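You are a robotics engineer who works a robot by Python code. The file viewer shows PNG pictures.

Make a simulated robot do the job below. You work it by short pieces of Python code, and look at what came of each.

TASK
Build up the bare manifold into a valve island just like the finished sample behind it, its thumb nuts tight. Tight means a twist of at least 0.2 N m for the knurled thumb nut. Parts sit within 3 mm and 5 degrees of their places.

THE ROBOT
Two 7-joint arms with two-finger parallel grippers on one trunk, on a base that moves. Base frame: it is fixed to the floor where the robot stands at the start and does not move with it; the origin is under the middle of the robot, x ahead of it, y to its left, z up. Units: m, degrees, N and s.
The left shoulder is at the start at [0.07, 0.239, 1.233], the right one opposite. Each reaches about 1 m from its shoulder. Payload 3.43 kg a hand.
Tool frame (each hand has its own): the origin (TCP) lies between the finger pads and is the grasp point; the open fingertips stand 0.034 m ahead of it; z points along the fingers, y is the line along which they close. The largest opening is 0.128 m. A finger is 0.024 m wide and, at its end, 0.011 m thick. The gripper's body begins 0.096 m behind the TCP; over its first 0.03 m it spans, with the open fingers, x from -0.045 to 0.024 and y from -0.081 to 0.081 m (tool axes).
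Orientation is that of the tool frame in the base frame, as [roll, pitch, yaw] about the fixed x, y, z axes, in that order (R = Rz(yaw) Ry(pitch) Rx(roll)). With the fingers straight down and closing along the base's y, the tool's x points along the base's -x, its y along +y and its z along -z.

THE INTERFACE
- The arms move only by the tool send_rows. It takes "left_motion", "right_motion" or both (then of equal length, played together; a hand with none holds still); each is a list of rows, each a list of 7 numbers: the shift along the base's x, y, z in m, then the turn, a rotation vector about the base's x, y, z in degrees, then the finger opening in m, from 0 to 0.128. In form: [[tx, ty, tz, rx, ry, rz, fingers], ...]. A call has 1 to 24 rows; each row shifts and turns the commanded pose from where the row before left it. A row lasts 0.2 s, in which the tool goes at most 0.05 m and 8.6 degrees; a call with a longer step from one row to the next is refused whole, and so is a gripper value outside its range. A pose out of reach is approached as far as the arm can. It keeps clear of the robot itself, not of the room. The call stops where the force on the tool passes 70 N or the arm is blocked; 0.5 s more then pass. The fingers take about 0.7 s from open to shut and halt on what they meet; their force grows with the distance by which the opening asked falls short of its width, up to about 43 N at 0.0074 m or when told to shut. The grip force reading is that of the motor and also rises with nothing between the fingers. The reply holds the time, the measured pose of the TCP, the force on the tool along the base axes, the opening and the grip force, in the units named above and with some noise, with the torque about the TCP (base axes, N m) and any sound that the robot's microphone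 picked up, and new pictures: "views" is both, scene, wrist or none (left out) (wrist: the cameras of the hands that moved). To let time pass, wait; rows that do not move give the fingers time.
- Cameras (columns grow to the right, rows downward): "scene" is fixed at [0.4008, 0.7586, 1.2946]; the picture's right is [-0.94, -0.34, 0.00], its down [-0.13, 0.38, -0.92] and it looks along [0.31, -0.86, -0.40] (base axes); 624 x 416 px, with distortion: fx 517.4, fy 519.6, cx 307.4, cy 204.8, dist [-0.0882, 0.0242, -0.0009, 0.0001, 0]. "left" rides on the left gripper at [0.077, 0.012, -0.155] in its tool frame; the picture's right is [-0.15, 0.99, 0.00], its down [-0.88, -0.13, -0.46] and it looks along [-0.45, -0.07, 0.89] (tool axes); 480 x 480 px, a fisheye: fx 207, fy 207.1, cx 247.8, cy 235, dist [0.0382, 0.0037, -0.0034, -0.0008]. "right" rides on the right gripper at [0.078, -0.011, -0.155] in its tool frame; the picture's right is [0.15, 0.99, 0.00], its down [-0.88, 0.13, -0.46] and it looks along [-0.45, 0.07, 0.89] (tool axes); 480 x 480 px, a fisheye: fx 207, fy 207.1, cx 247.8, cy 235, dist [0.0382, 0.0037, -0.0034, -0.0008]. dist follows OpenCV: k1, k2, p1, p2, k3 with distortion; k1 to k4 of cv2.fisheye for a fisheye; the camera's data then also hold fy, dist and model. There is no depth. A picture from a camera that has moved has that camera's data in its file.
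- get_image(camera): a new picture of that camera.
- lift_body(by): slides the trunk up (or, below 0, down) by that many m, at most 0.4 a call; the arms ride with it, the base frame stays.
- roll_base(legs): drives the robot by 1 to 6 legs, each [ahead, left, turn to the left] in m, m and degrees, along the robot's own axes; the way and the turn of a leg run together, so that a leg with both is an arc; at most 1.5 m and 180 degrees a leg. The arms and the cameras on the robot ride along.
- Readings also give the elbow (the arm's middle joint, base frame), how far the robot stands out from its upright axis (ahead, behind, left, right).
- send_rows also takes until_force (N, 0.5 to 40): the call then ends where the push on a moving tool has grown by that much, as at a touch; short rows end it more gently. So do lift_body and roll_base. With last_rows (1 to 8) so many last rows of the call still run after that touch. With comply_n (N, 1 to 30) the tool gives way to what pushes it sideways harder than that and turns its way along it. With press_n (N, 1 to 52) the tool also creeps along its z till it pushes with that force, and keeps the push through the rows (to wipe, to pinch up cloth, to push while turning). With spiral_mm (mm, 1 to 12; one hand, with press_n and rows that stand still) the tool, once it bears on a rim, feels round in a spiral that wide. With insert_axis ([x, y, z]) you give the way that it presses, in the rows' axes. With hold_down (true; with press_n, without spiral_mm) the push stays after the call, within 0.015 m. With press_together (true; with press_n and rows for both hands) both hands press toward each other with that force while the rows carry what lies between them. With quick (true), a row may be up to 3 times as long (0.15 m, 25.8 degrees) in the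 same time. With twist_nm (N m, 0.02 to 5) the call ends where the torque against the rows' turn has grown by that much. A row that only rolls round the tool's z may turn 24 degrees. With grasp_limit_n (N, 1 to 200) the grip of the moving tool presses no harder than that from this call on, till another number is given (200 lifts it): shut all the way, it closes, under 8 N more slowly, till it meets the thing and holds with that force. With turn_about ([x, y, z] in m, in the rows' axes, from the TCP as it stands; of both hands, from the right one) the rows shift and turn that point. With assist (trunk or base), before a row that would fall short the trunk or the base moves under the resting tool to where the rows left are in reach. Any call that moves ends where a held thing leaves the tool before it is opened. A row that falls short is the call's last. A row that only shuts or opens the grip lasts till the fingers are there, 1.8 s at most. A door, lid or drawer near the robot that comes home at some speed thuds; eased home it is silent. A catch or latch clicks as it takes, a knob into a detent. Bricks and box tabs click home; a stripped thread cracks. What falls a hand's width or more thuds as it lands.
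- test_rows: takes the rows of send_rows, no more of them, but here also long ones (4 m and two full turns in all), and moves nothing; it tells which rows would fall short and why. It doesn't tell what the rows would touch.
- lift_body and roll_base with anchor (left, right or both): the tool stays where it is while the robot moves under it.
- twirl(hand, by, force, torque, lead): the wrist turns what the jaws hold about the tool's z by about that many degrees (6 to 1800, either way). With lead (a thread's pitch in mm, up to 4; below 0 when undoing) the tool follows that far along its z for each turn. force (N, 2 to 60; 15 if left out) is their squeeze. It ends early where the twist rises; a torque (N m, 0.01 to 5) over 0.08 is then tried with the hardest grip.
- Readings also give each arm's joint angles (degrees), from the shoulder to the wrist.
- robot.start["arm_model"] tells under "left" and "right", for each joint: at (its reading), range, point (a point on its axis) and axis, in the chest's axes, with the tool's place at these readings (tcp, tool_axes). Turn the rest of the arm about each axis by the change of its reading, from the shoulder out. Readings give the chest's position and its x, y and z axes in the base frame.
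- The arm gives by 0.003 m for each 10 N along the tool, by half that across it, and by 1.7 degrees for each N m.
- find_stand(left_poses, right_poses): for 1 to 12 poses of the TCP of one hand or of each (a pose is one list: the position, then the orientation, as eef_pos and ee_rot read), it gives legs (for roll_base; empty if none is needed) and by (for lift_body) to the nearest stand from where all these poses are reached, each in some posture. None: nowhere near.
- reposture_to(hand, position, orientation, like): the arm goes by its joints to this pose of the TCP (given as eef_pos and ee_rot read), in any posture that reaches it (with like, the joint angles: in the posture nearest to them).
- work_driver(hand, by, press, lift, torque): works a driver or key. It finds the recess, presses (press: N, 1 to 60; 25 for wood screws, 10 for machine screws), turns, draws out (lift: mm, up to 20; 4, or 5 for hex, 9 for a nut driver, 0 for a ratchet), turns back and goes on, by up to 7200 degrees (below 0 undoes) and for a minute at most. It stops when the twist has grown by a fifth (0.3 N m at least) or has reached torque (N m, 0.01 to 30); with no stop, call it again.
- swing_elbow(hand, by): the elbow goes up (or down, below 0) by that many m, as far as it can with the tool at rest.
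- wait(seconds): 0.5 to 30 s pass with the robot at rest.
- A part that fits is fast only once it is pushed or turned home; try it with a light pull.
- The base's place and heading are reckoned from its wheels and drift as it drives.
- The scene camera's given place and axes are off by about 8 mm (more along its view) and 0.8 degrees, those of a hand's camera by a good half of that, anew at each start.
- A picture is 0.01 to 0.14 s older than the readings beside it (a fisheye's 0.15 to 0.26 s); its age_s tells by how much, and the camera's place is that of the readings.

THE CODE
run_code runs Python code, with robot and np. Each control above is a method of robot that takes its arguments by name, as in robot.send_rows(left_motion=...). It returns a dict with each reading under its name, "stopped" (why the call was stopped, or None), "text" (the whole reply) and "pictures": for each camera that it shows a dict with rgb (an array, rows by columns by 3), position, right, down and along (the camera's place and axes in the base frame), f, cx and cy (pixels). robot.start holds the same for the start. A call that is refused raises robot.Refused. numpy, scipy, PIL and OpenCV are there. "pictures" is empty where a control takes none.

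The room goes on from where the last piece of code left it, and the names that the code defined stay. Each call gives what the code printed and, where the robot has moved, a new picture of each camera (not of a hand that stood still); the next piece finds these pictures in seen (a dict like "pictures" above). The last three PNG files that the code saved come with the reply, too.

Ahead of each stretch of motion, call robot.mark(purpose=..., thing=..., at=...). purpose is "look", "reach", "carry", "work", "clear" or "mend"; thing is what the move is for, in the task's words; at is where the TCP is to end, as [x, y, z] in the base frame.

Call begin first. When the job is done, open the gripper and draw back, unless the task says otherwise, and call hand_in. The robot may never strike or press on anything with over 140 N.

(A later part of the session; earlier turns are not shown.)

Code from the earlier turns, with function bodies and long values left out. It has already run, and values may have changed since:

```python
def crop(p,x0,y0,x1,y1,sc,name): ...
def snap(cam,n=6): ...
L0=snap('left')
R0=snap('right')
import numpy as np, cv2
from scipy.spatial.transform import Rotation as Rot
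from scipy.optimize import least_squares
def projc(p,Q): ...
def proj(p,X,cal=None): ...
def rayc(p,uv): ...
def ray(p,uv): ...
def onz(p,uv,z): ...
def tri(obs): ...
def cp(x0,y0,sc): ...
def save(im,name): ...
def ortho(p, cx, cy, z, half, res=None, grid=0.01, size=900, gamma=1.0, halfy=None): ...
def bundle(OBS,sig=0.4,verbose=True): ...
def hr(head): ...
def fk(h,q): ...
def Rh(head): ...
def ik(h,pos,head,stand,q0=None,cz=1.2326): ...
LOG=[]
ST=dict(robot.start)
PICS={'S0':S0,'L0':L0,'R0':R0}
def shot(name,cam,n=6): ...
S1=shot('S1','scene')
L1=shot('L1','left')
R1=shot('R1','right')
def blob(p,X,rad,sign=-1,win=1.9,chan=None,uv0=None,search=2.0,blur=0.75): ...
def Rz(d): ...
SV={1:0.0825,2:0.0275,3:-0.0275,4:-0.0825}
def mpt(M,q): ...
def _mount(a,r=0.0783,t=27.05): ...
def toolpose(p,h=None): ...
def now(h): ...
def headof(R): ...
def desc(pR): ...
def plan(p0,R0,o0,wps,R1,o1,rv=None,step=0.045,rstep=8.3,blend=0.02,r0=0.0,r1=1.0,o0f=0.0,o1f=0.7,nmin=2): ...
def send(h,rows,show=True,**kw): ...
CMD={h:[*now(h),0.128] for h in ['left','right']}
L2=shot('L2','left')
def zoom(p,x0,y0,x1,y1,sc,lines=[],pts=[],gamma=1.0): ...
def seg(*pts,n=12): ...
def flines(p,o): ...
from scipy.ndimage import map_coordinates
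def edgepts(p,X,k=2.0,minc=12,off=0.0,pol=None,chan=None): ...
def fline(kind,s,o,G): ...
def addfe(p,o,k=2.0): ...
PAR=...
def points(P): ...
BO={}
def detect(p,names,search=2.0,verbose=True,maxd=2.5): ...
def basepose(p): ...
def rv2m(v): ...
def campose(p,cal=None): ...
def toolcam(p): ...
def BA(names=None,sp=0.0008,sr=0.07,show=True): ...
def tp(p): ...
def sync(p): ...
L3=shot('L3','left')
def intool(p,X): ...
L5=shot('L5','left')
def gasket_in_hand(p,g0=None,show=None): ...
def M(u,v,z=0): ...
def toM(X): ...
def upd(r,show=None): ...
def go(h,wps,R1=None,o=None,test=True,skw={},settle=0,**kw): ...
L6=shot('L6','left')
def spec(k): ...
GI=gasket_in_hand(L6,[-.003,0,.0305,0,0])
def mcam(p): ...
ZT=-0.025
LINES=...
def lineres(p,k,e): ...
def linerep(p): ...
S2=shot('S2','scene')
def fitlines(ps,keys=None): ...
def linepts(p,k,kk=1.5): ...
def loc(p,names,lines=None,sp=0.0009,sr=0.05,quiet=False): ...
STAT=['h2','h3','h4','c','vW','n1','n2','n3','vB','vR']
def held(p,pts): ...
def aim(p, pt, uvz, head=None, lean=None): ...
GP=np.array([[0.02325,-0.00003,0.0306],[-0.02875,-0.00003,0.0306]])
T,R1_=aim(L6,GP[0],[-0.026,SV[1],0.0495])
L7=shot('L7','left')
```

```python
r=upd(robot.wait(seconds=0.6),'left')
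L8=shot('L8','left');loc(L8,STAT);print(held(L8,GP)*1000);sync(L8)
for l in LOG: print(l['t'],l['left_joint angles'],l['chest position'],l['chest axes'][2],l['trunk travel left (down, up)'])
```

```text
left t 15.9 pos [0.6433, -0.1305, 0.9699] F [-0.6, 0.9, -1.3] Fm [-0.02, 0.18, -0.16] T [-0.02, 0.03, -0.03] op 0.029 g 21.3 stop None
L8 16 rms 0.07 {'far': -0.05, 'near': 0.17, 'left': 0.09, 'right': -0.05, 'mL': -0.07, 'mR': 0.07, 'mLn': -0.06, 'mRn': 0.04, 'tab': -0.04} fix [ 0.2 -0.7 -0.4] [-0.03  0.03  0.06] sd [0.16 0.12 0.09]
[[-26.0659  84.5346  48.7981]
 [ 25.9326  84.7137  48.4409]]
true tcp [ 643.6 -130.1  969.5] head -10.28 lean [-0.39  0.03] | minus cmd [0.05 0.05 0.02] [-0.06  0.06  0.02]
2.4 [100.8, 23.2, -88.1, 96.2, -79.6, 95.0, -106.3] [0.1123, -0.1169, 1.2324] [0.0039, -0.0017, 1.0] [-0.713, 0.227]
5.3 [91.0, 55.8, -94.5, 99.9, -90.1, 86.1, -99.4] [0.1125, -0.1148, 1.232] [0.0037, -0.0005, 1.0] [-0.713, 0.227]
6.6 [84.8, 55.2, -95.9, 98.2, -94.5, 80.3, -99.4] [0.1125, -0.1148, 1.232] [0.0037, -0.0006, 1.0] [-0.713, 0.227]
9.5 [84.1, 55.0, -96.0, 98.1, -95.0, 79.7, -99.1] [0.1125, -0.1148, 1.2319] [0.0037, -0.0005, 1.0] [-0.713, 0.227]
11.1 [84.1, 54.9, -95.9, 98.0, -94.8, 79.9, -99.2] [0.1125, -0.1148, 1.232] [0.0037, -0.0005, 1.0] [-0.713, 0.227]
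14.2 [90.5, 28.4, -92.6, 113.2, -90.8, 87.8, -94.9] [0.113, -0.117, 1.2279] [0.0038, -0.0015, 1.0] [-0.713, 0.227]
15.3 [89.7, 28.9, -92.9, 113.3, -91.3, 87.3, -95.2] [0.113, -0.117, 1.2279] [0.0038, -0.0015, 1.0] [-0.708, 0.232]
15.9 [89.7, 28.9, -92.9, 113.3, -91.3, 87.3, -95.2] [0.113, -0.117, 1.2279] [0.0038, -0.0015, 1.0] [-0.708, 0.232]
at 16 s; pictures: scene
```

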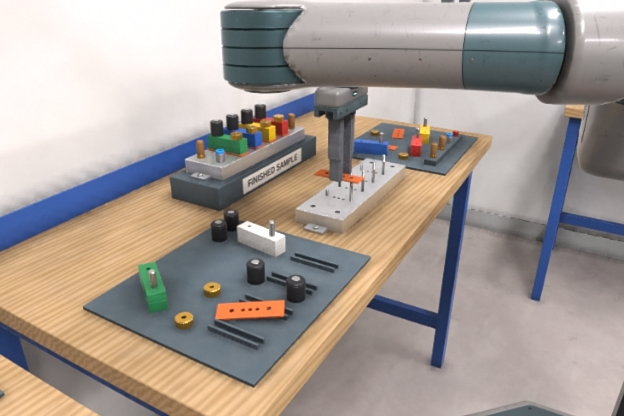

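```python
def nudge(h,duvz,n=3,rv=(0,0,0),settle=1,**kw):
    d=Rz(PAR['MAN'][3])@np.array(duvz,float);o=CMD[h][2]
    return send(h,[list(d/n)+list(np.array(rv,float)/n)+[o]]*n+[[0]*6+[o]]*settle,**kw)
NP=[10]
def look(h,pts=None,names=None,lines=None,n=5,quiet=False):
    NP[0]+=1;p=shot(h[0].upper()+str(NP[0]),h,n);loc(p,STAT if names is None else names,lines,quiet=quiet)
    if pts is not None: print('held',np.round(held(p,pts)*1000,2).tolist())
    sync(p);print('   q',ST[h+'_joint angles'],ST['chest position']);return p
nudge('left',[0,-0.0016,-0.0007],n=4)
p=look('left',GP)
crop(p,200,160,290,270,9,'b.png')
```

```text
left t 17.2 pos [0.6432, -0.1308, 0.9688] F [-0.6, 0.0, -0.5] Fm None T [0.0, 0.01, -0.01] op 0.029 g 20.8 stop None
   now tcp [ 642.8 -132.4  968.2] head -10.28 lean [-0.37 -0.04] | cmd tcp [ 643.3 -131.6  968.8] head -10.28 lean [-0.39  0.03]
L11 16 rms 0.09 {'far': -0.09, 'near': 0.16, 'left': -0.11, 'right': -0.07, 'mL': -0.04, 'mR': 0.06, 'mLn': 0.01, 'mRn': 0.02, 'tab': 0.01} fix [0.3 0.5 0.5] [ 0.08 -0.01 -0.01] sd [0.16 0.12 0.09]
held [[-26.21, 82.83, 47.98], [25.79, 83.0, 47.66]]
true tcp [ 643.2 -131.7  968.7] head -10.29 lean [-0.35  0.03] | minus cmd [-0.18 -0.08 -0.1 ] [ 0.   -0.04 -0.01]
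   q [89.6, 28.6, -92.9, 113.2, -91.4, 87.3, -95.0] [0.113, -0.117, 1.2279]
at 17 s; pictures: scene, b.png
```

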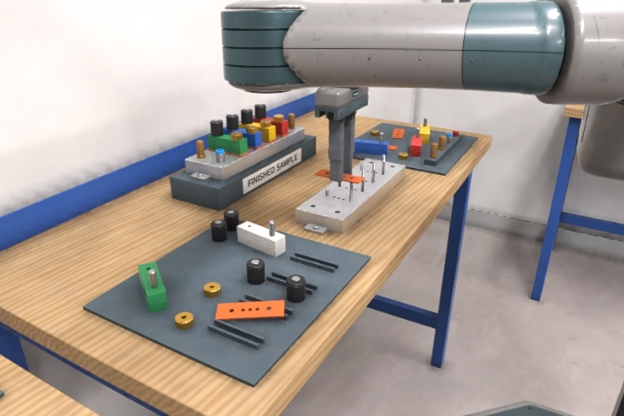

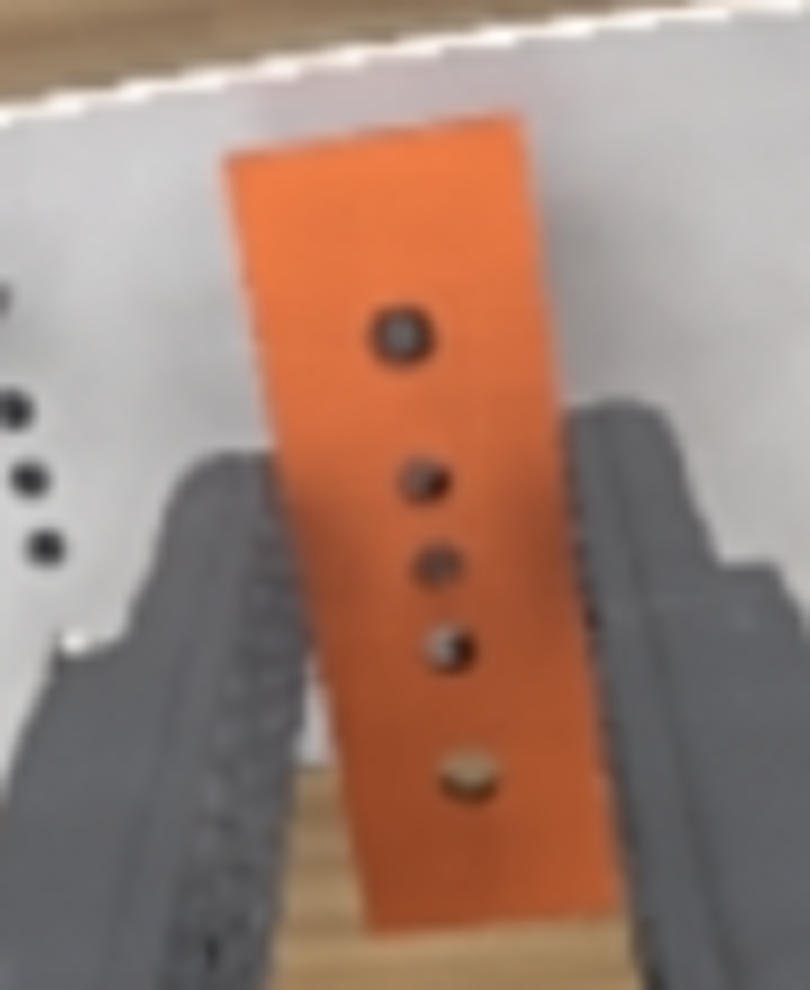

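```python
def down(h,dzs,duv=(0,0),settle=0,**kw):
    o=CMD[h][2];d=Rz(PAR['MAN'][3])@np.r_[duv,0.]
    rows=[[0,0,-z/1000,0,0,0,o] for z in dzs];k=min(2,len(rows))
    for i in range(k): rows[i][0]=d[0]/k;rows[i][1]=d[1]/k
    return send(h,rows+[[0]*6+[o]]*settle,**kw)
down('left',[.7,1,1,1.3,1.5,2,3,4,4,4,4,3,1.5],duv=(0.0001,-0.0003),until_force=4)
p=look('left',GP)
crop(p,200,160,290,270,9,'b.png')
```

```text
left t 18.8 pos [0.6414, -0.1322, 0.9679] F [1.4, 1.1, 0.1] Fm None T [0.01, -0.03, -0.04] op 0.029 g 20.9 stop stopped in row 5 (left hand): the force on the tool changed by as much as was asked; the commanded pose now lies on the row's line, as far along as the tool got
   now tcp [ 641.5 -131.3  967.4] head -10.35 lean [-0.3   0.23] | cmd tcp [ 643.2 -132.   937.7] head -10.29 lean [-0.35  0.03]
L12 14 rms 0.08 {'far': -0.01, 'near': 0.13, 'left': -0.15, 'right': -0.03, 'mL': 0.01, 'mR': 0.05, 'mLn': 0.03, 'mRn': 0.04, 'tab': 0.06} fix [ 0.7 -1.1  0.1] [-0.08  0.03 -0.01] sd [0.17 0.13 0.09]
held [[-27.03, 81.82, 46.71], [24.96, 81.92, 46.4]]
true tcp [ 642.1 -132.7  967.5] head -10.36 lean [-0.33  0.14] | minus cmd [ 0.65 -1.38  0.06] [-0.08  0.03 -0.01]
   q [89.5, 28.5, -92.9, 113.3, -91.5, 87.3, -94.8] [0.1132, -0.1169, 1.2279]
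at 19 s; pictures: scene, b.png
```

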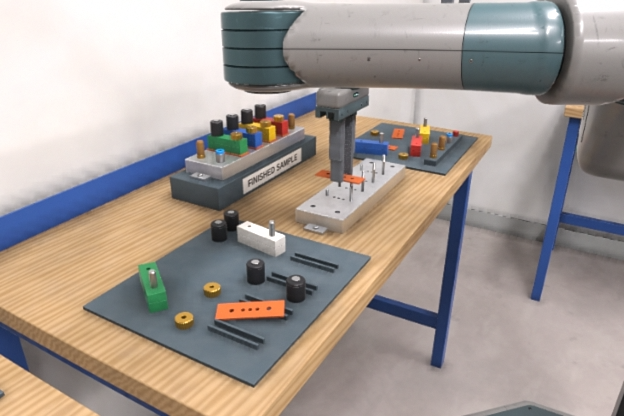

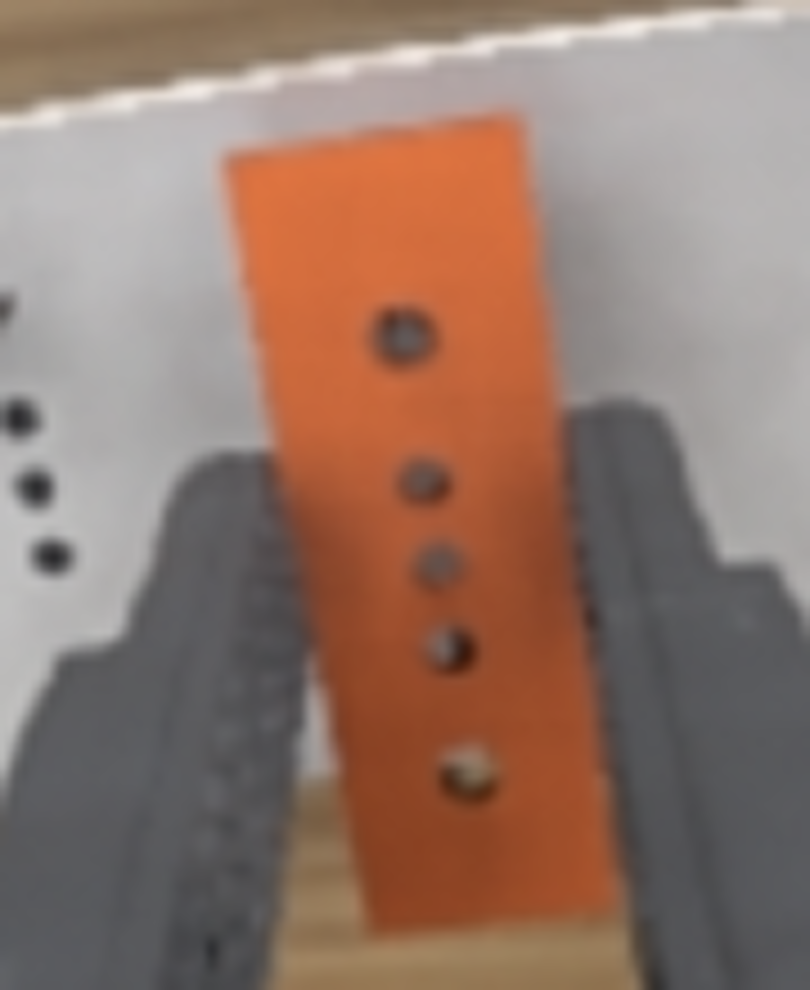

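```python
down('left',[0,0,0,.5,.7,1,1,1.3,1.5],duv=(0.0010,0.0007),until_force=4)
p=look('left',GP)
crop(p,200,160,290,270,9,'b.png')
```

```text
left t 21.1 pos [0.6425, -0.1312, 0.9614] F [-0.5, 1.2, 0.2] Fm None T [0.0, 0.04, 0.02] op 0.029 g 20.8 stop None
   now tcp [ 643.5 -130.1  961.4] head -10.23 lean [-0.3   0.17] | cmd tcp [ 643.2 -132.2  961.5] head -10.36 lean [-0.33  0.14]
L13 14 rms 0.11 {'far': 0.02, 'near': 0.19, 'left': -0.2, 'right': -0.13, 'mL': -0.03, 'mR': -0.0, 'mLn': -0.0, 'mRn': 0.05, 'tab': 0.08} fix [ 0.3 -1.4  0.9] [-0.12  0.03 -0.03] sd [0.17 0.12 0.09]
held [[-25.59, 82.76, 41.57], [26.41, 82.96, 41.27]]
true tcp [ 643.7 -131.9  962.3] head -10.26 lean [-0.33  0.05] | minus cmd [0.49 0.25 0.86] [-0.1   0.01  0.1 ]
   q [88.9, 28.6, -93.2, 113.0, -92.1, 86.9, -95.1] [0.1131, -0.117, 1.2279]
at 21 s; pictures: scene, left, b.png
```

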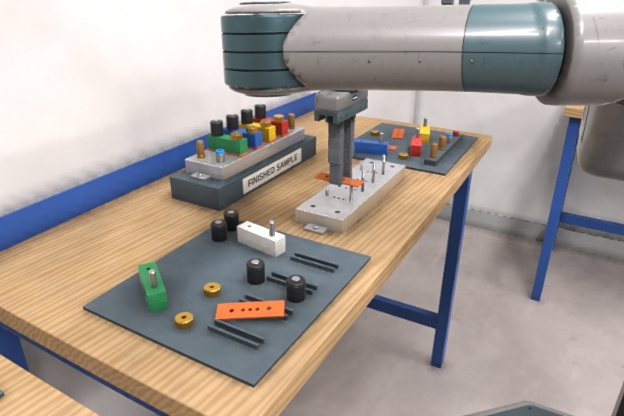

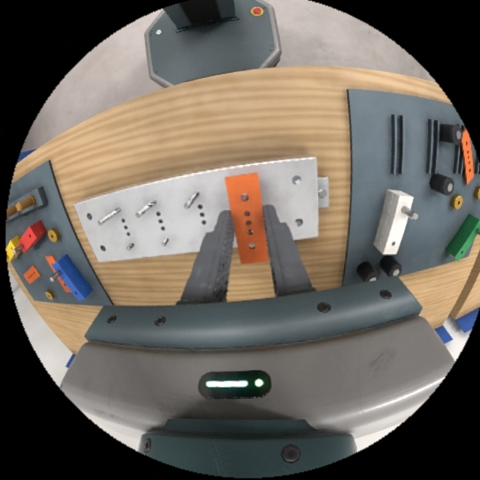

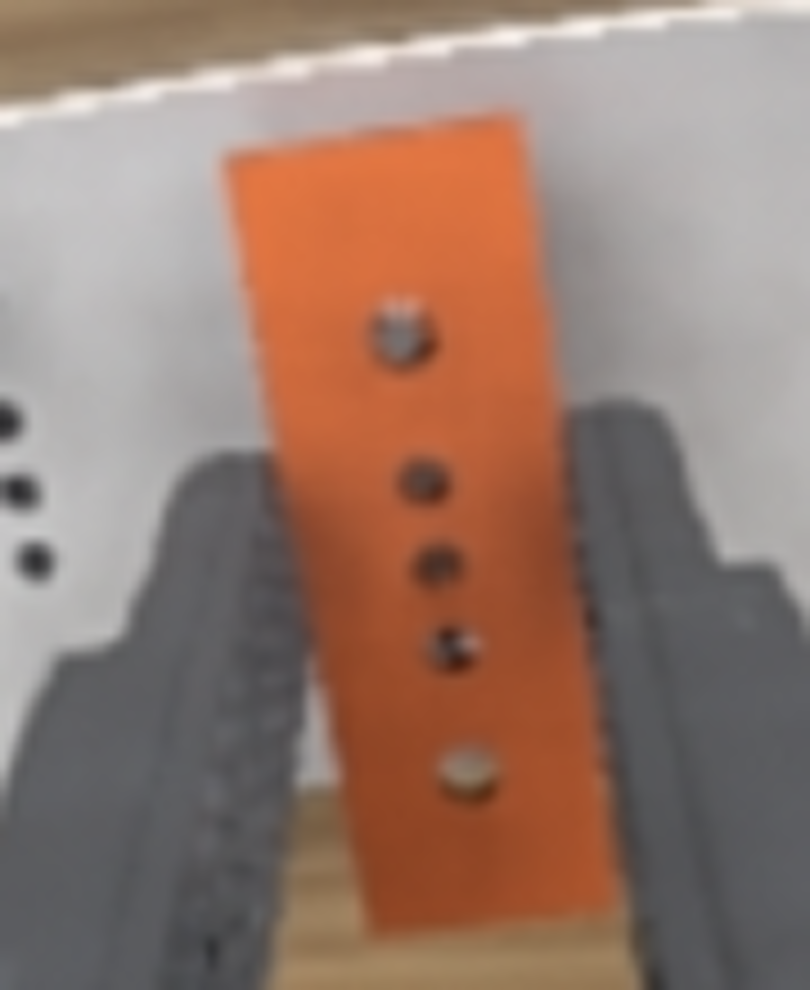

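```python
def gasket_edges(p,g0=None,L=0.094,W=0.030,quiet=False,q=None,free=False):
    q=toolcam(p) if q is None else q;g=np.array([0,0,0.0306,0,0,0.]) if g0 is None else np.array(g0,float)
    def T(g,Q): return g[:3]+np.asarray(Q)@Rot.from_euler('xyz',g[3:6],degrees=True).as_matrix().T
    def sides(L,W): return [([-L/2+.004,s*W/2,0],[-.02,s*W/2,0]) for s in(-1,1)]+[([.016,s*W/2,0],[L/2-.004,s*W/2,0]) for s in(-1,1)]+[([s*L/2,-W/2+.003,0],[s*L/2,W/2-.003,0]) for s in(-1,1)]
    g=np.r_[g[:6],L,W]
    for it in range(2):
        E=[rayc(p,edgepts(q,T(g,np.linspace(a,b,20)),4 if it==0 else 1.5,minc=15,chan=[1,0,-1])[0]) for a,b in sides(*g[6:])];c,R=campose(q)
        def f(x):
            out=[(x[6:]-[L,W])/(.002 if free else 1e-5),[x[3]/1.0]]
            if free: out.append([(x[2]-.0306)/1e-4])
            for (a,b),e in zip(sides(*x[6:]),E):
                A,B=T(x,[a,b]);nn=np.cross(A-c,B-c);r=e@R.T@nn/np.linalg.norm(nn)*207/.25;out.append(r/(1+r*r)**.3*.5)
            return np.concatenate(out)
        g=least_squares(f,g,x_scale=[.001]*3+[1]*3+[.001]*2,method='lm').x
    if not quiet: print('gasket',np.round(g[:3]*1000,2),'rpy',np.round(g[3:6],2),np.round(g[6:]*1000,2),[len(e) for e in E])
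    return g,T(g,[[.026,0,0],[-.026,0,0]])
for n_ in ['L5','L6','L11','L12','L13']: gasket_edges(PICS[n_],[-.003,0,.0306,0,0,0],free=True)
down('left',[2,3,4,4,4,4,2.5,1.5],duv=(-0.0002,-0.0002),until_force=5)
p=look('left',GP);gasket_edges(p,[-.003,0,.0306,0,0,0],free=True)
crop(p,200,160,290,270,9,'b.png')
```

```text
gasket [-2.68 -0.04 30.6 ] rpy [-0.14 -0.7   0.1 ] [93.88 30.25] [20, 20, 20, 20, 20, 20]
gasket [-2.62  0.15 30.6 ] rpy [-0.16 -0.88 -0.22] [93.53 29.84] [0, 20, 20, 20, 8, 20]
gasket [-2.46  0.11 30.6 ] rpy [-0.1  -1.49 -0.18] [93.02 29.88] [8, 20, 20, 20, 11, 20]
gasket [-2.54  0.11 30.6 ] rpy [-0.03 -1.2  -0.15] [93.28 29.86] [6, 20, 20, 20, 8, 20]
gasket [-2.48  0.1  30.6 ] rpy [-0.09 -1.36 -0.13] [93.12 29.91] [12, 20, 20, 20, 10, 20]
left t 23.0 pos [0.6447, -0.1324, 0.9365] F [-0.7, -0.7, -0.5] Fm None T [0.02, 0.02, -0.02] op 0.029 g 21.1 stop None
   now tcp [ 643.4 -132.7  937.8] head -10.34 lean [-0.28  0.08] | cmd tcp [ 643.5 -132.1  937.3] head -10.26 lean [-0.33  0.05]
L14 14 rms 0.12 {'far': 0.05, 'near': 0.25, 'left': -0.07, 'right': 0.05, 'mL': -0.06, 'mR': 0.02, 'mLn': 0.02, 'tab': 0.17} fix [0.3 0.8 1.2] [-0.05  0.05  0.05] sd [0.15 0.11 0.08]
held [[-25.75, 82.67, 18.23], [26.24, 82.84, 17.94]]
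true tcp [ 643.6 -132.   939. ] head -10.29 lean [-0.33  0.03] | minus cmd [0.05 0.09 1.66] [-0.01 -0.01 -0.03]
   q [86.8, 28.4, -94.4, 112.6, -94.7, 85.7, -95.2] [0.113, -0.117, 1.2279]
gasket [-2.64  0.06 30.6 ] rpy [ 0.02 -0.57  0.  ] [93.67 29.91] [20, 20, 20, 20, 9, 20]
at 23 s; pictures: scene, left, b.png
```

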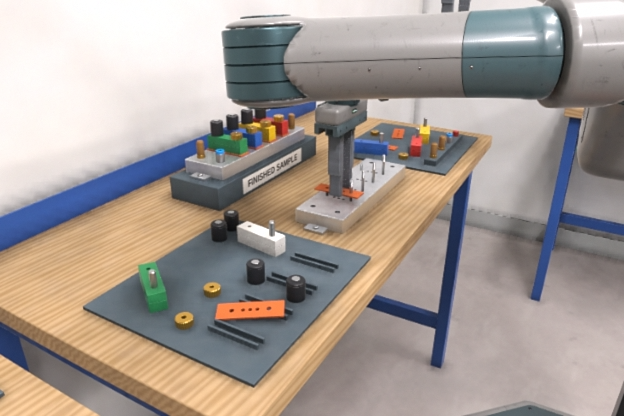

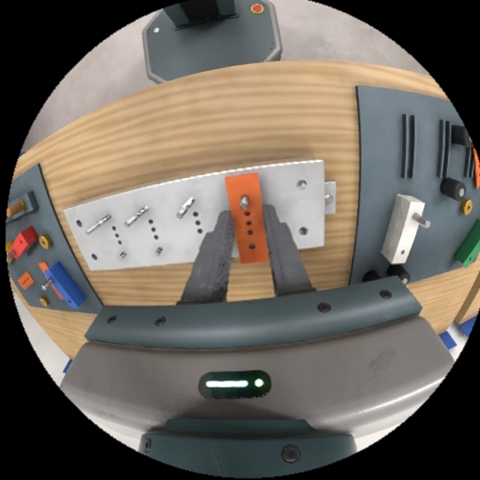

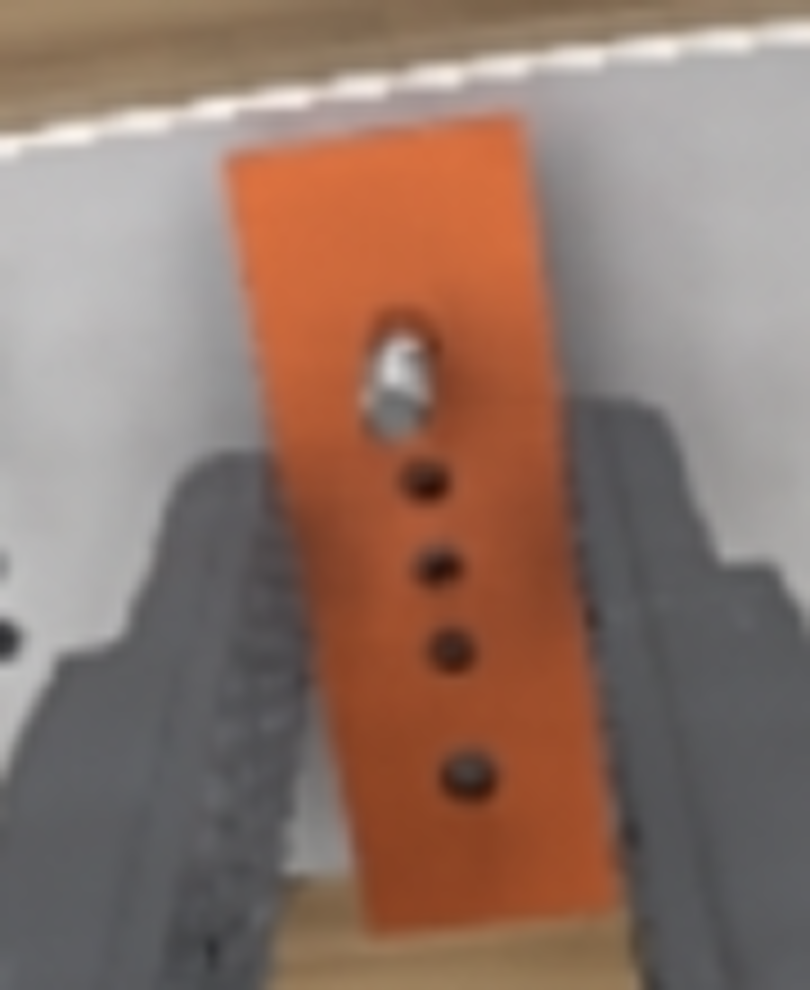

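```python
down('left',[1,1.3,1.5,1.5,2,2,1.5,1,1,.8,.8,.8,.8,.8],duv=(-0.0001,-0.0001),until_force=4)
p=look('left',GP);gasket_edges(p,[-.003,0,.0306,0,0,0],free=True)
crop(p,200,160,290,270,9,'b.png')
```

```text
left t 25.9 pos [0.6424, -0.1321, 0.9245] F [0.7, -0.2, 1.1] Fm None T [0.0, -0.01, 0.0] op 0.029 g 21.2 stop stopped in row 12 (left hand): the force on the tool changed by as much as was asked; the commanded pose now lies on the row's line, as far along as the tool got
   now tcp [ 642.4 -130.6  924.9] head -10.28 lean [-0.24  0.16] | cmd tcp [ 643.4 -132.   922.2] head -10.29 lean [-0.33  0.03]
L15 11 rms 0.05 {'far': 0.03, 'near': 0.35, 'left': -0.16, 'right': 0.04, 'mL': -0.11, 'mR': -0.05, 'mLn': -0.04, 'tab': 0.09} fix [ 0.1 -1.2 -0.7] [-0.08  0.02  0.03] sd [0.14 0.11 0.09]
held [[-26.88, 82.46, 3.4], [25.12, 82.66, 3.16]]
true tcp [ 642.4 -132.   924.2] head -10.26 lean [-0.26  0.07] | minus cmd [ 0.01 -1.39 -0.72] [-0.08  0.02  0.03]
   q [85.7, 28.4, -95.0, 112.5, -96.1, 85.0, -95.0] [0.1131, -0.1171, 1.2279]
gasket [-2.58  0.06 30.6 ] rpy [-0.07  0.14 -0.01] [93.57 29.71] [20, 20, 20, 20, 17, 20]
at 26 s; pictures: scene, left, b.png
```

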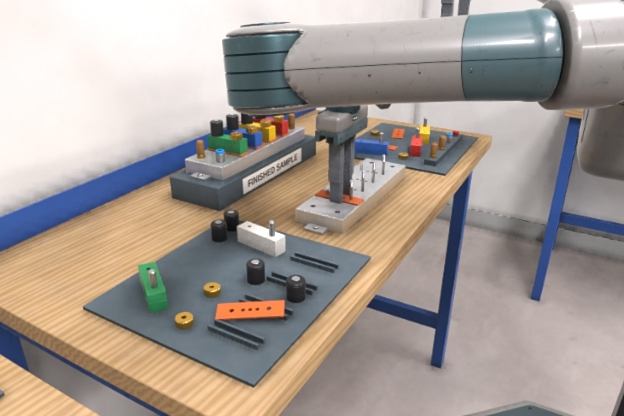

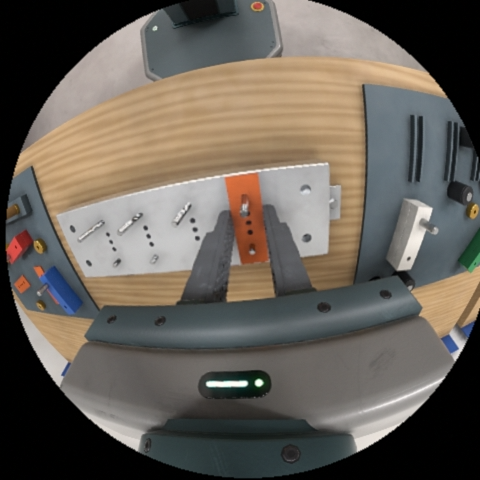

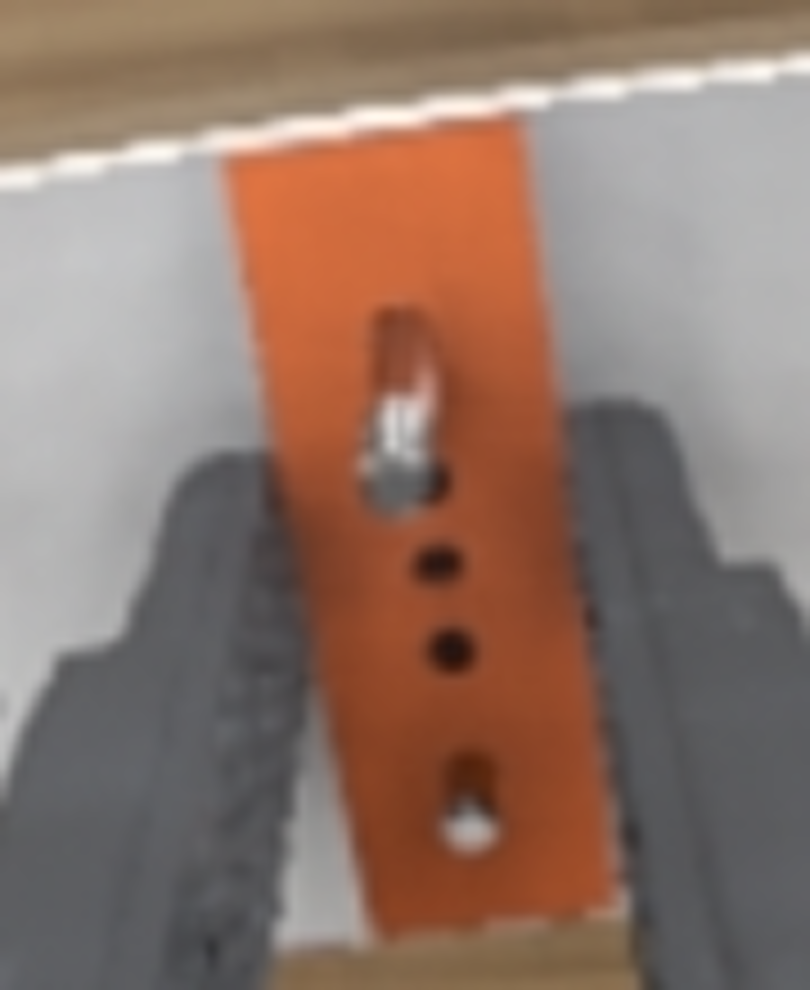

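```python
def rectfit(ps,g0,L=0.094,W=0.030,chan=[1,0,-1],prior_rp=20,k0=3,zpri=None):
    g=np.array(g0,float)
    def T(g,Q): return g[:3]+np.asarray(Q)@Rot.from_euler('xyz',g[3:6],degrees=True).as_matrix().T
    sides=[([-L/2+.003,s*W/2,0],[L/2-.003,s*W/2,0]) for s in(-1,1)]+[([s*L/2,-W/2+.003,0],[s*L/2,W/2-.003,0]) for s in(-1,1)]
    for it in range(2):
        E=[]
        for p in ps:
            c,R=campose(p);cl=(c-g[:3])@Rot.from_euler('xyz',g[3:6],degrees=True).as_matrix()
            for a,b in sides:
                a,b=np.array(a),np.array(b);m=(a+b)/2
                if (cl-m)@m>0: a[2]=b[2]=-0.002   # the side face shows: its lower edge is the outline
                E.append((a,b,c,rayc(p,edgepts(p,T(g,np.linspace(a,b,24)),k0 if it==0 else 1.5,minc=15,chan=chan)[0])@R.T,p['f']))
        def f(x):
            out=[x[3:5]/prior_rp]
            if zpri is not None: out.append([(x[2]-zpri)/.0002])
            for a,b,c,e,ff in E:
                A,B=T(x,[a,b]);nn=np.cross(A-c,B-c);r=e@nn/np.linalg.norm(nn)*ff/.25;out.append(r/(1+r*r)**.3*.5)
            return np.concatenate(out)
        g=least_squares(f,g,x_scale=[.001]*3+[1]*3,method='lm').x
    print(np.round(g[:3]*1000,2),np.round(g[3:],2));return g,T
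G1,T_=rectfit([L1,L2,L3,L5,S1],[0.6648,0.2394,0.876,0,5,18.7])
print(toM(T_(G1,[[a*.047,b*.015,0] for a in(-1,0,1) for b in(-1,1)]))*1000)
rectfit([L2,L3,S1],[0.773,0.133,0.870,0,0,26.4])
print(PAR['g1'])
save(ortho(mcam(L5),-0.045,0.44,-0.017,0.075,halfy=0.09,size=1000,grid=0.01),'a.png')
save(ortho(mcam(S1),-0.045,0.44,-0.017,0.075,halfy=0.09,size=1000,grid=0.01),'b.png')
```

```text
[664.53 240.18 875.71] [-8.89  4.28 18.54]
[[-83.0349 416.9338  -8.7715]
 [-97.7145 442.6849 -13.3963]
 [-42.049  439.6682 -12.2796]
 [-56.7287 465.4193 -16.9044]
 [ -1.0631 462.4025 -15.7877]
 [-15.7428 488.1536 -20.4124]]
[773.38 133.41 870.01] [-0.28  0.01 26.29]
[ 0.6646  0.2401  0.8753 18.8883  4.7615]
at 26 s; pictures: a.png, b.png
```

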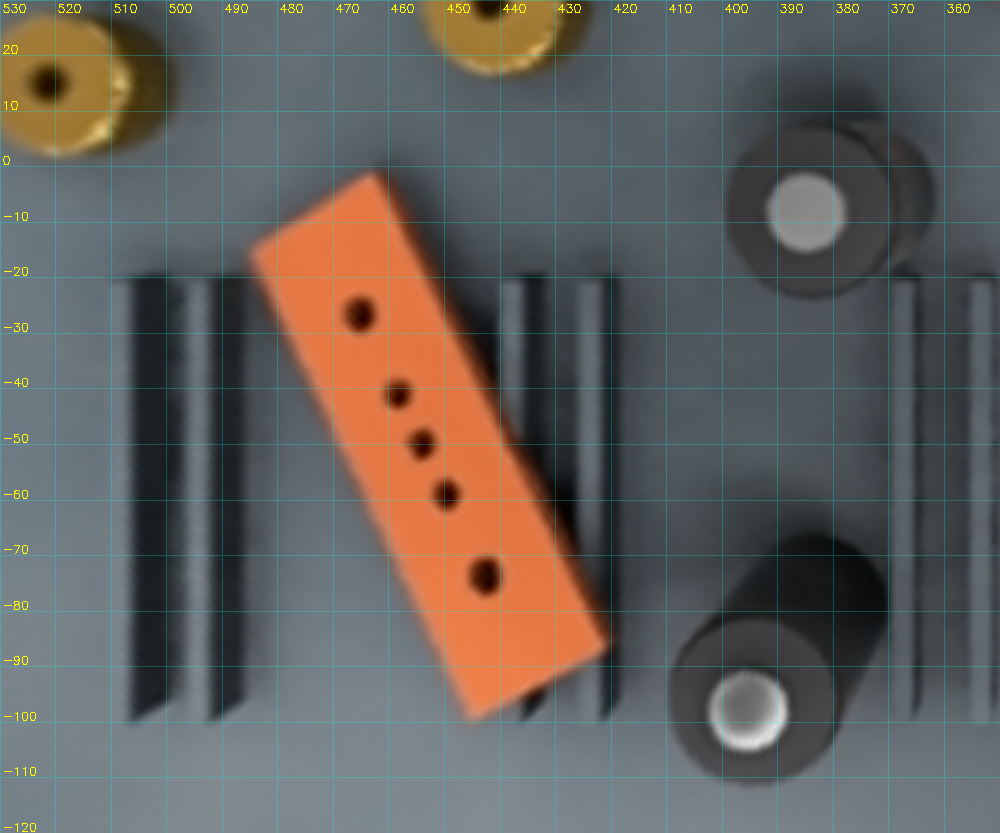

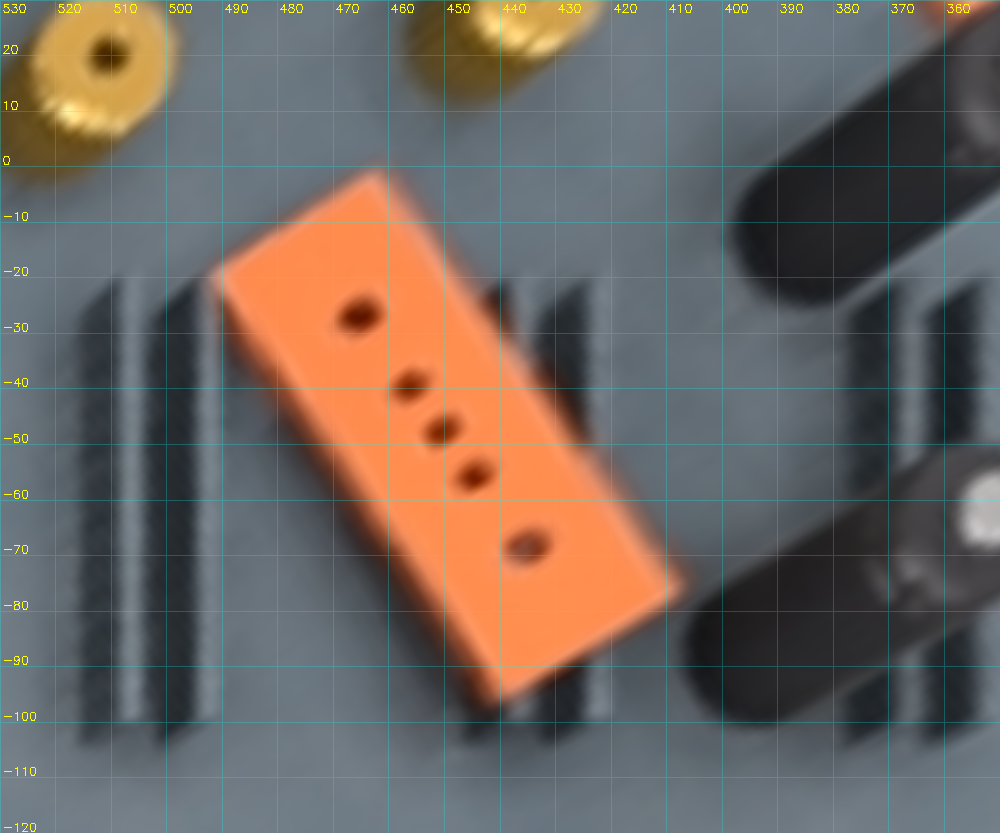

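```python
def release(h,thing,o,**kw):
    robot.mark(purpose='clear',thing=thing,at=[float(x) for x in CMD[h][0]])
    return send(h,[[0,0,0,0,0,0,o]],**kw)
def mark(purpose,thing,at): robot.mark(purpose=purpose,thing=thing,at=[round(float(x),4) for x in at])
Rg=Rot.from_euler('xyz',[-8.8,4.5,18.6],degrees=True).as_matrix();Rt=Rg@Rh(0)
TG=G1[:3]-Rt@np.array([-0.002,0,0.0309]);H=TG-Rt[:,2]*0.016
release('left','gasket',0.038)
p0=CMD['left'][0];mark('reach','gasket',TG)
go('left',[[p0[0],p0[1],0.995],TG-Rt[:,2]*0.085,H],Rt,0.038,blend=0.03,r0=0.12,r1=0.85,settle=1)
STL=['c','vW','n1','n2']
p=look('left',names=STL+['g1'],lines=['mL','mLn','tab'])
gasket_edges(p,[-.002,0,.047,0,0,0]);print(intool(p,G1[:3])*1000)
crop(p,160,140,340,320,6,'b.png')
```

```text
left t 26.6 pos [0.6419, -0.1324, 0.9247] F [-0.1, -0.2, -0.6] Fm [0.45, -0.19, 0.01] T [-0.02, 0.0, 0.01] op 0.0379 g 0.0 stop None
   now tcp [ 641.8 -130.8  925.1] head -10.29 lean [-0.3   0.19] | cmd tcp [ 642.4 -132.   924.2] head -10.26 lean [-0.26  0.07]
left t 30.4 pos [0.6632, 0.2489, 0.9185] F [-0.3, 0.1, 0.1] Fm None T [0.0, -0.01, -0.01] op 0.0379 g 0.0 stop None
   now tcp [664.  249.8 919. ] head 18.28 lean [-1.49 -9.6 ] | cmd tcp [663.8 247.5 922.1] head 18.60 lean [-1.41 -9.72]
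L16 8 rms 0.10 {'mLn': 0.12, 'tab': -0.1} fix [-1.2  0.  -0.1] [-0.    0.03  0.01] sd [0.16 0.15 0.17]
true tcp [662.7 249.9 918.9] head 18.29 lean [-1.52 -9.6 ] | minus cmd [-1.06  2.39 -3.14] [ 0.12  0.05 -0.32]
   q [81.6, 79.7, -92.6, 112.4, -87.3, 75.0, -119.3] [0.1108, -0.1144, 1.2284]
gasket [-0.98 -2.86 41.6 ] rpy [-0.    0.65 -0.42] [94. 30.] [20, 20, 20, 20, 20, 20]
[-2.0491 -3.1581 44.1727]
at 30 s; pictures: scene, left, b.png
```

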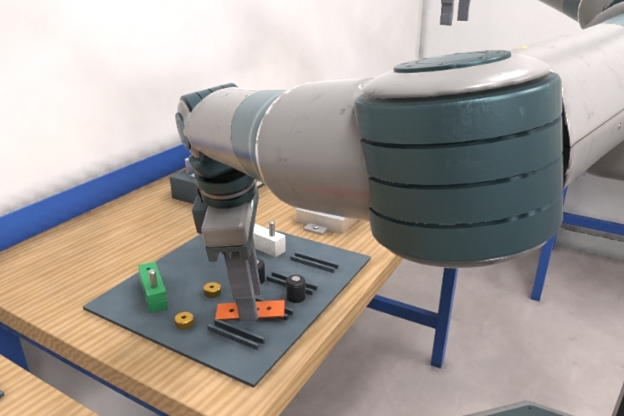

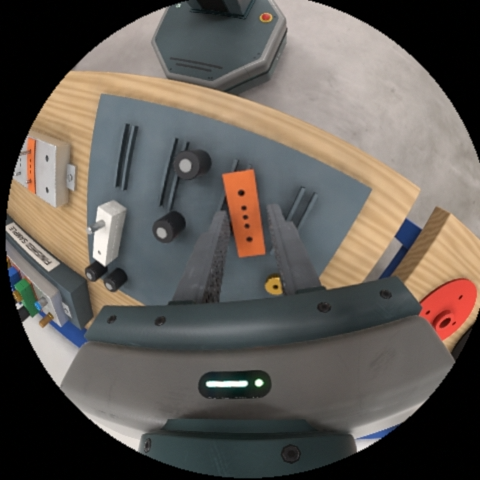

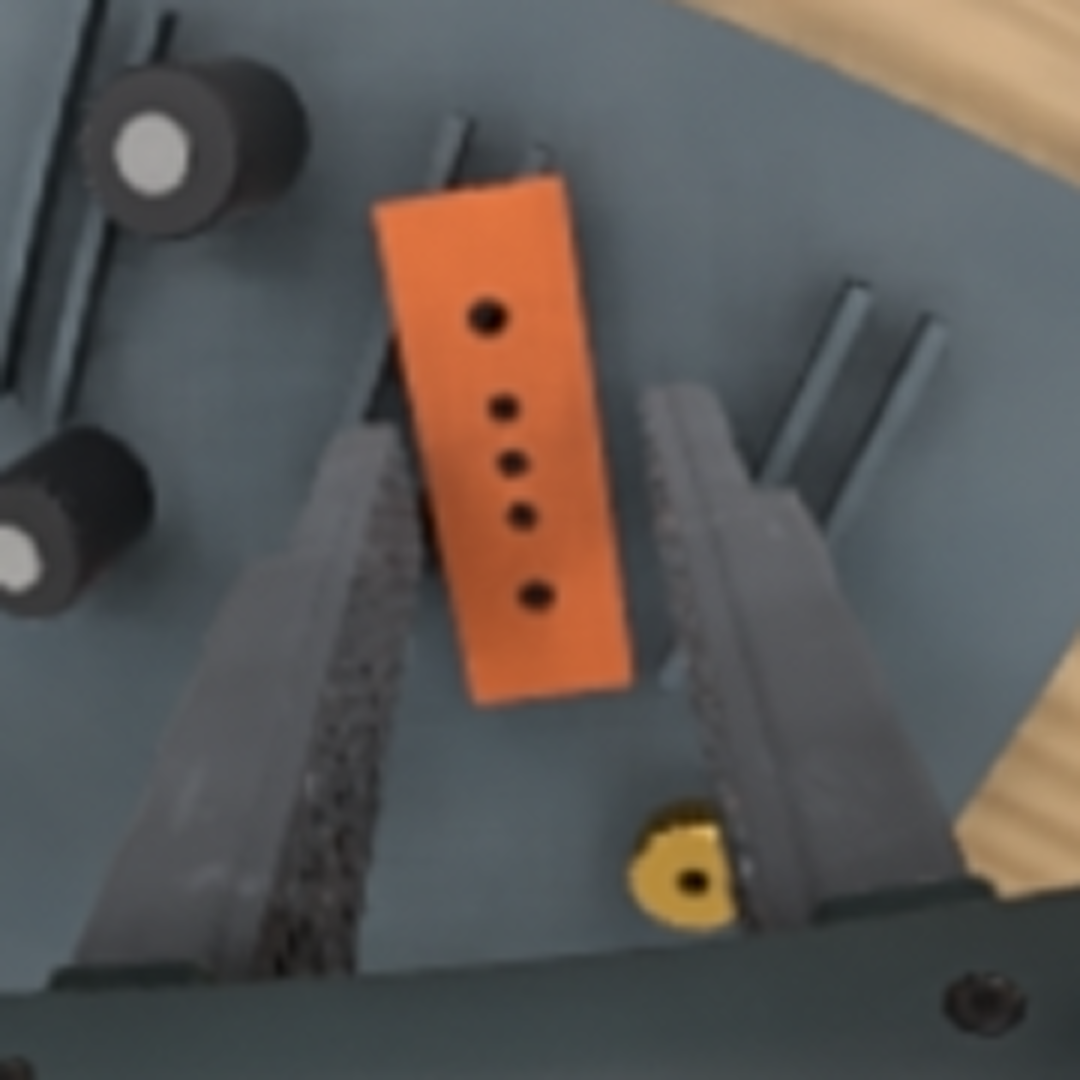

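```python
def tdown(h,dzs,dxy=(0,0),k=2,settle=1,**kw):
    o=CMD[h][2];R=CMD[h][1]
    rows=[list(R@np.array([dxy[0]/k*(i<k),dxy[1]/k*(i<k),z/1000]))+[0,0,0,o] for i,z in enumerate(dzs)]
    return send(h,rows+[[0]*6+[o]]*settle,**kw)
tdown('left',[2,3,3,2.2,1.5,1,.6],(0,-0.003),until_force=3)
p=look('left',names=STL+['g1'],lines=['mL','mLn','tab']);print(intool(p,G1[:3])*1000)
crop(p,160,140,340,320,6,'b.png')
```

```text
left t 32.3 pos [0.6657, 0.2419, 0.9088] F [-0.5, -0.9, -0.8] Fm None T [-0.01, 0.03, -0.02] op 0.0379 g 0.1 stop None
   now tcp [664.  243.7 910.8] head 18.22 lean [-1.54 -9.64] | cmd tcp [663.4 244.9 906.3] head 18.29 lean [-1.52 -9.6 ]
L17 6 rms 0.13 {'mLn': 0.05, 'tab': -0.09} fix [ 0.6 -1.8 -0. ] [0.01 0.01 0.04] sd [0.16 0.15 0.19]
true tcp [664.6 242.1 910.8] head 18.26 lean [-1.54 -9.63] | minus cmd [ 1.21 -2.8   4.48] [-0.03  0.02 -0.04]
   q [80.7, 78.7, -92.8, 112.2, -88.1, 73.9, -118.5] [0.1108, -0.1144, 1.2284]
[-2.1534  3.5361 34.8504]
at 32 s; pictures: scene, left, b.png
```

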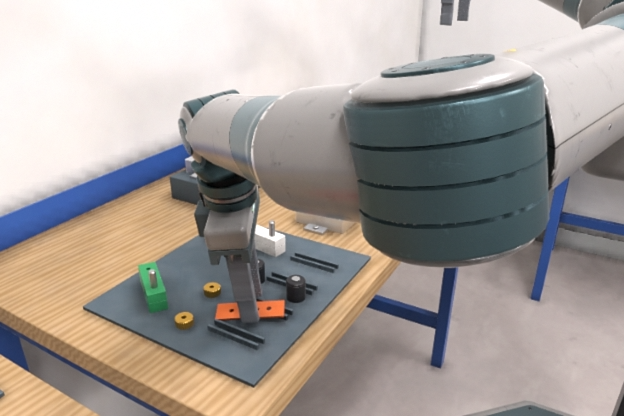

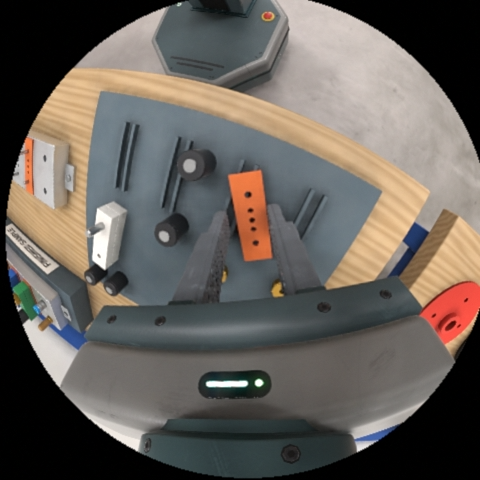

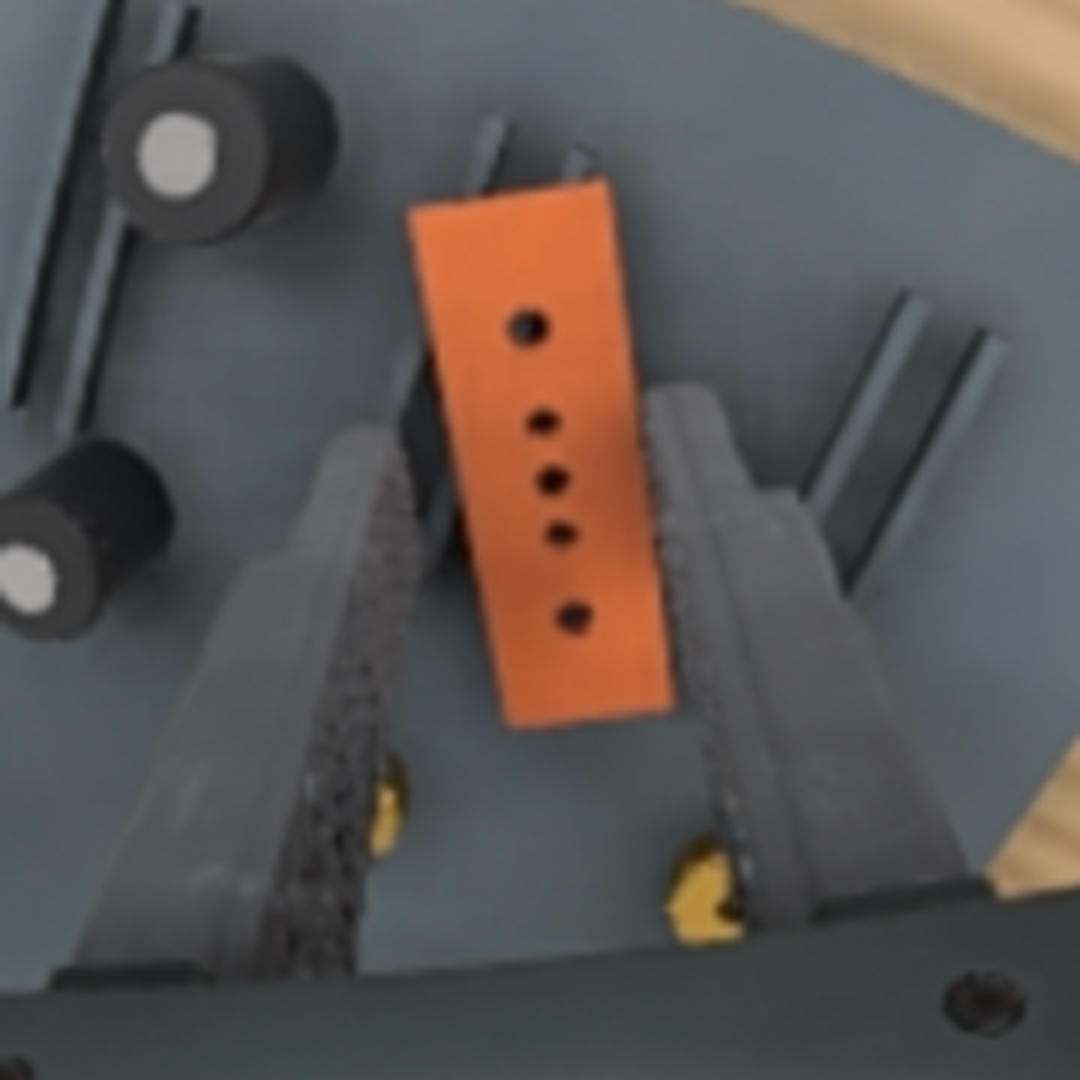

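```python
tdown('left',[.6,.8,.8,.8,.6,.5],(0,0.0031),k=3,until_force=3)
p=look('left',names=STL+['g1'],lines=['mL','mLn','tab']);print(intool(p,G1[:3])*1000)
crop(p,160,140,340,320,6,'b.png')
```

```text
left t 34.3 pos [0.664, 0.2429, 0.9049] F [0.0, 1.1, 1.1] Fm None T [0.01, 0.03, 0.01] op 0.0379 g 0.0 stop stopped in row 7 (left hand): the force on the tool changed by as much as was asked; the commanded pose now lies on the row's line, as far along as the tool got
   now tcp [663.9 244.5 905.3] head 18.24 lean [-1.62 -9.78] | cmd tcp [663.5 244.3 906.2] head 18.26 lean [-1.54 -9.63]
L18 7 rms 0.11 {'mLn': 0.07, 'tab': -0.2} fix [-0.4 -0.4  0.9] [ 0.05  0.   -0.04] sd [0.16 0.15 0.17]
true tcp [663.6 244.1 906.2] head 18.20 lean [-1.63 -9.73] | minus cmd [-0.39 -0.36  0.89] [ 0.05  0.   -0.04]
   q [80.2, 78.8, -92.9, 112.0, -88.3, 73.4, -118.9] [0.1108, -0.1144, 1.2284]
[-2.1651  0.6314 30.6875]
at 34 s; pictures: scene, left, b.png
```

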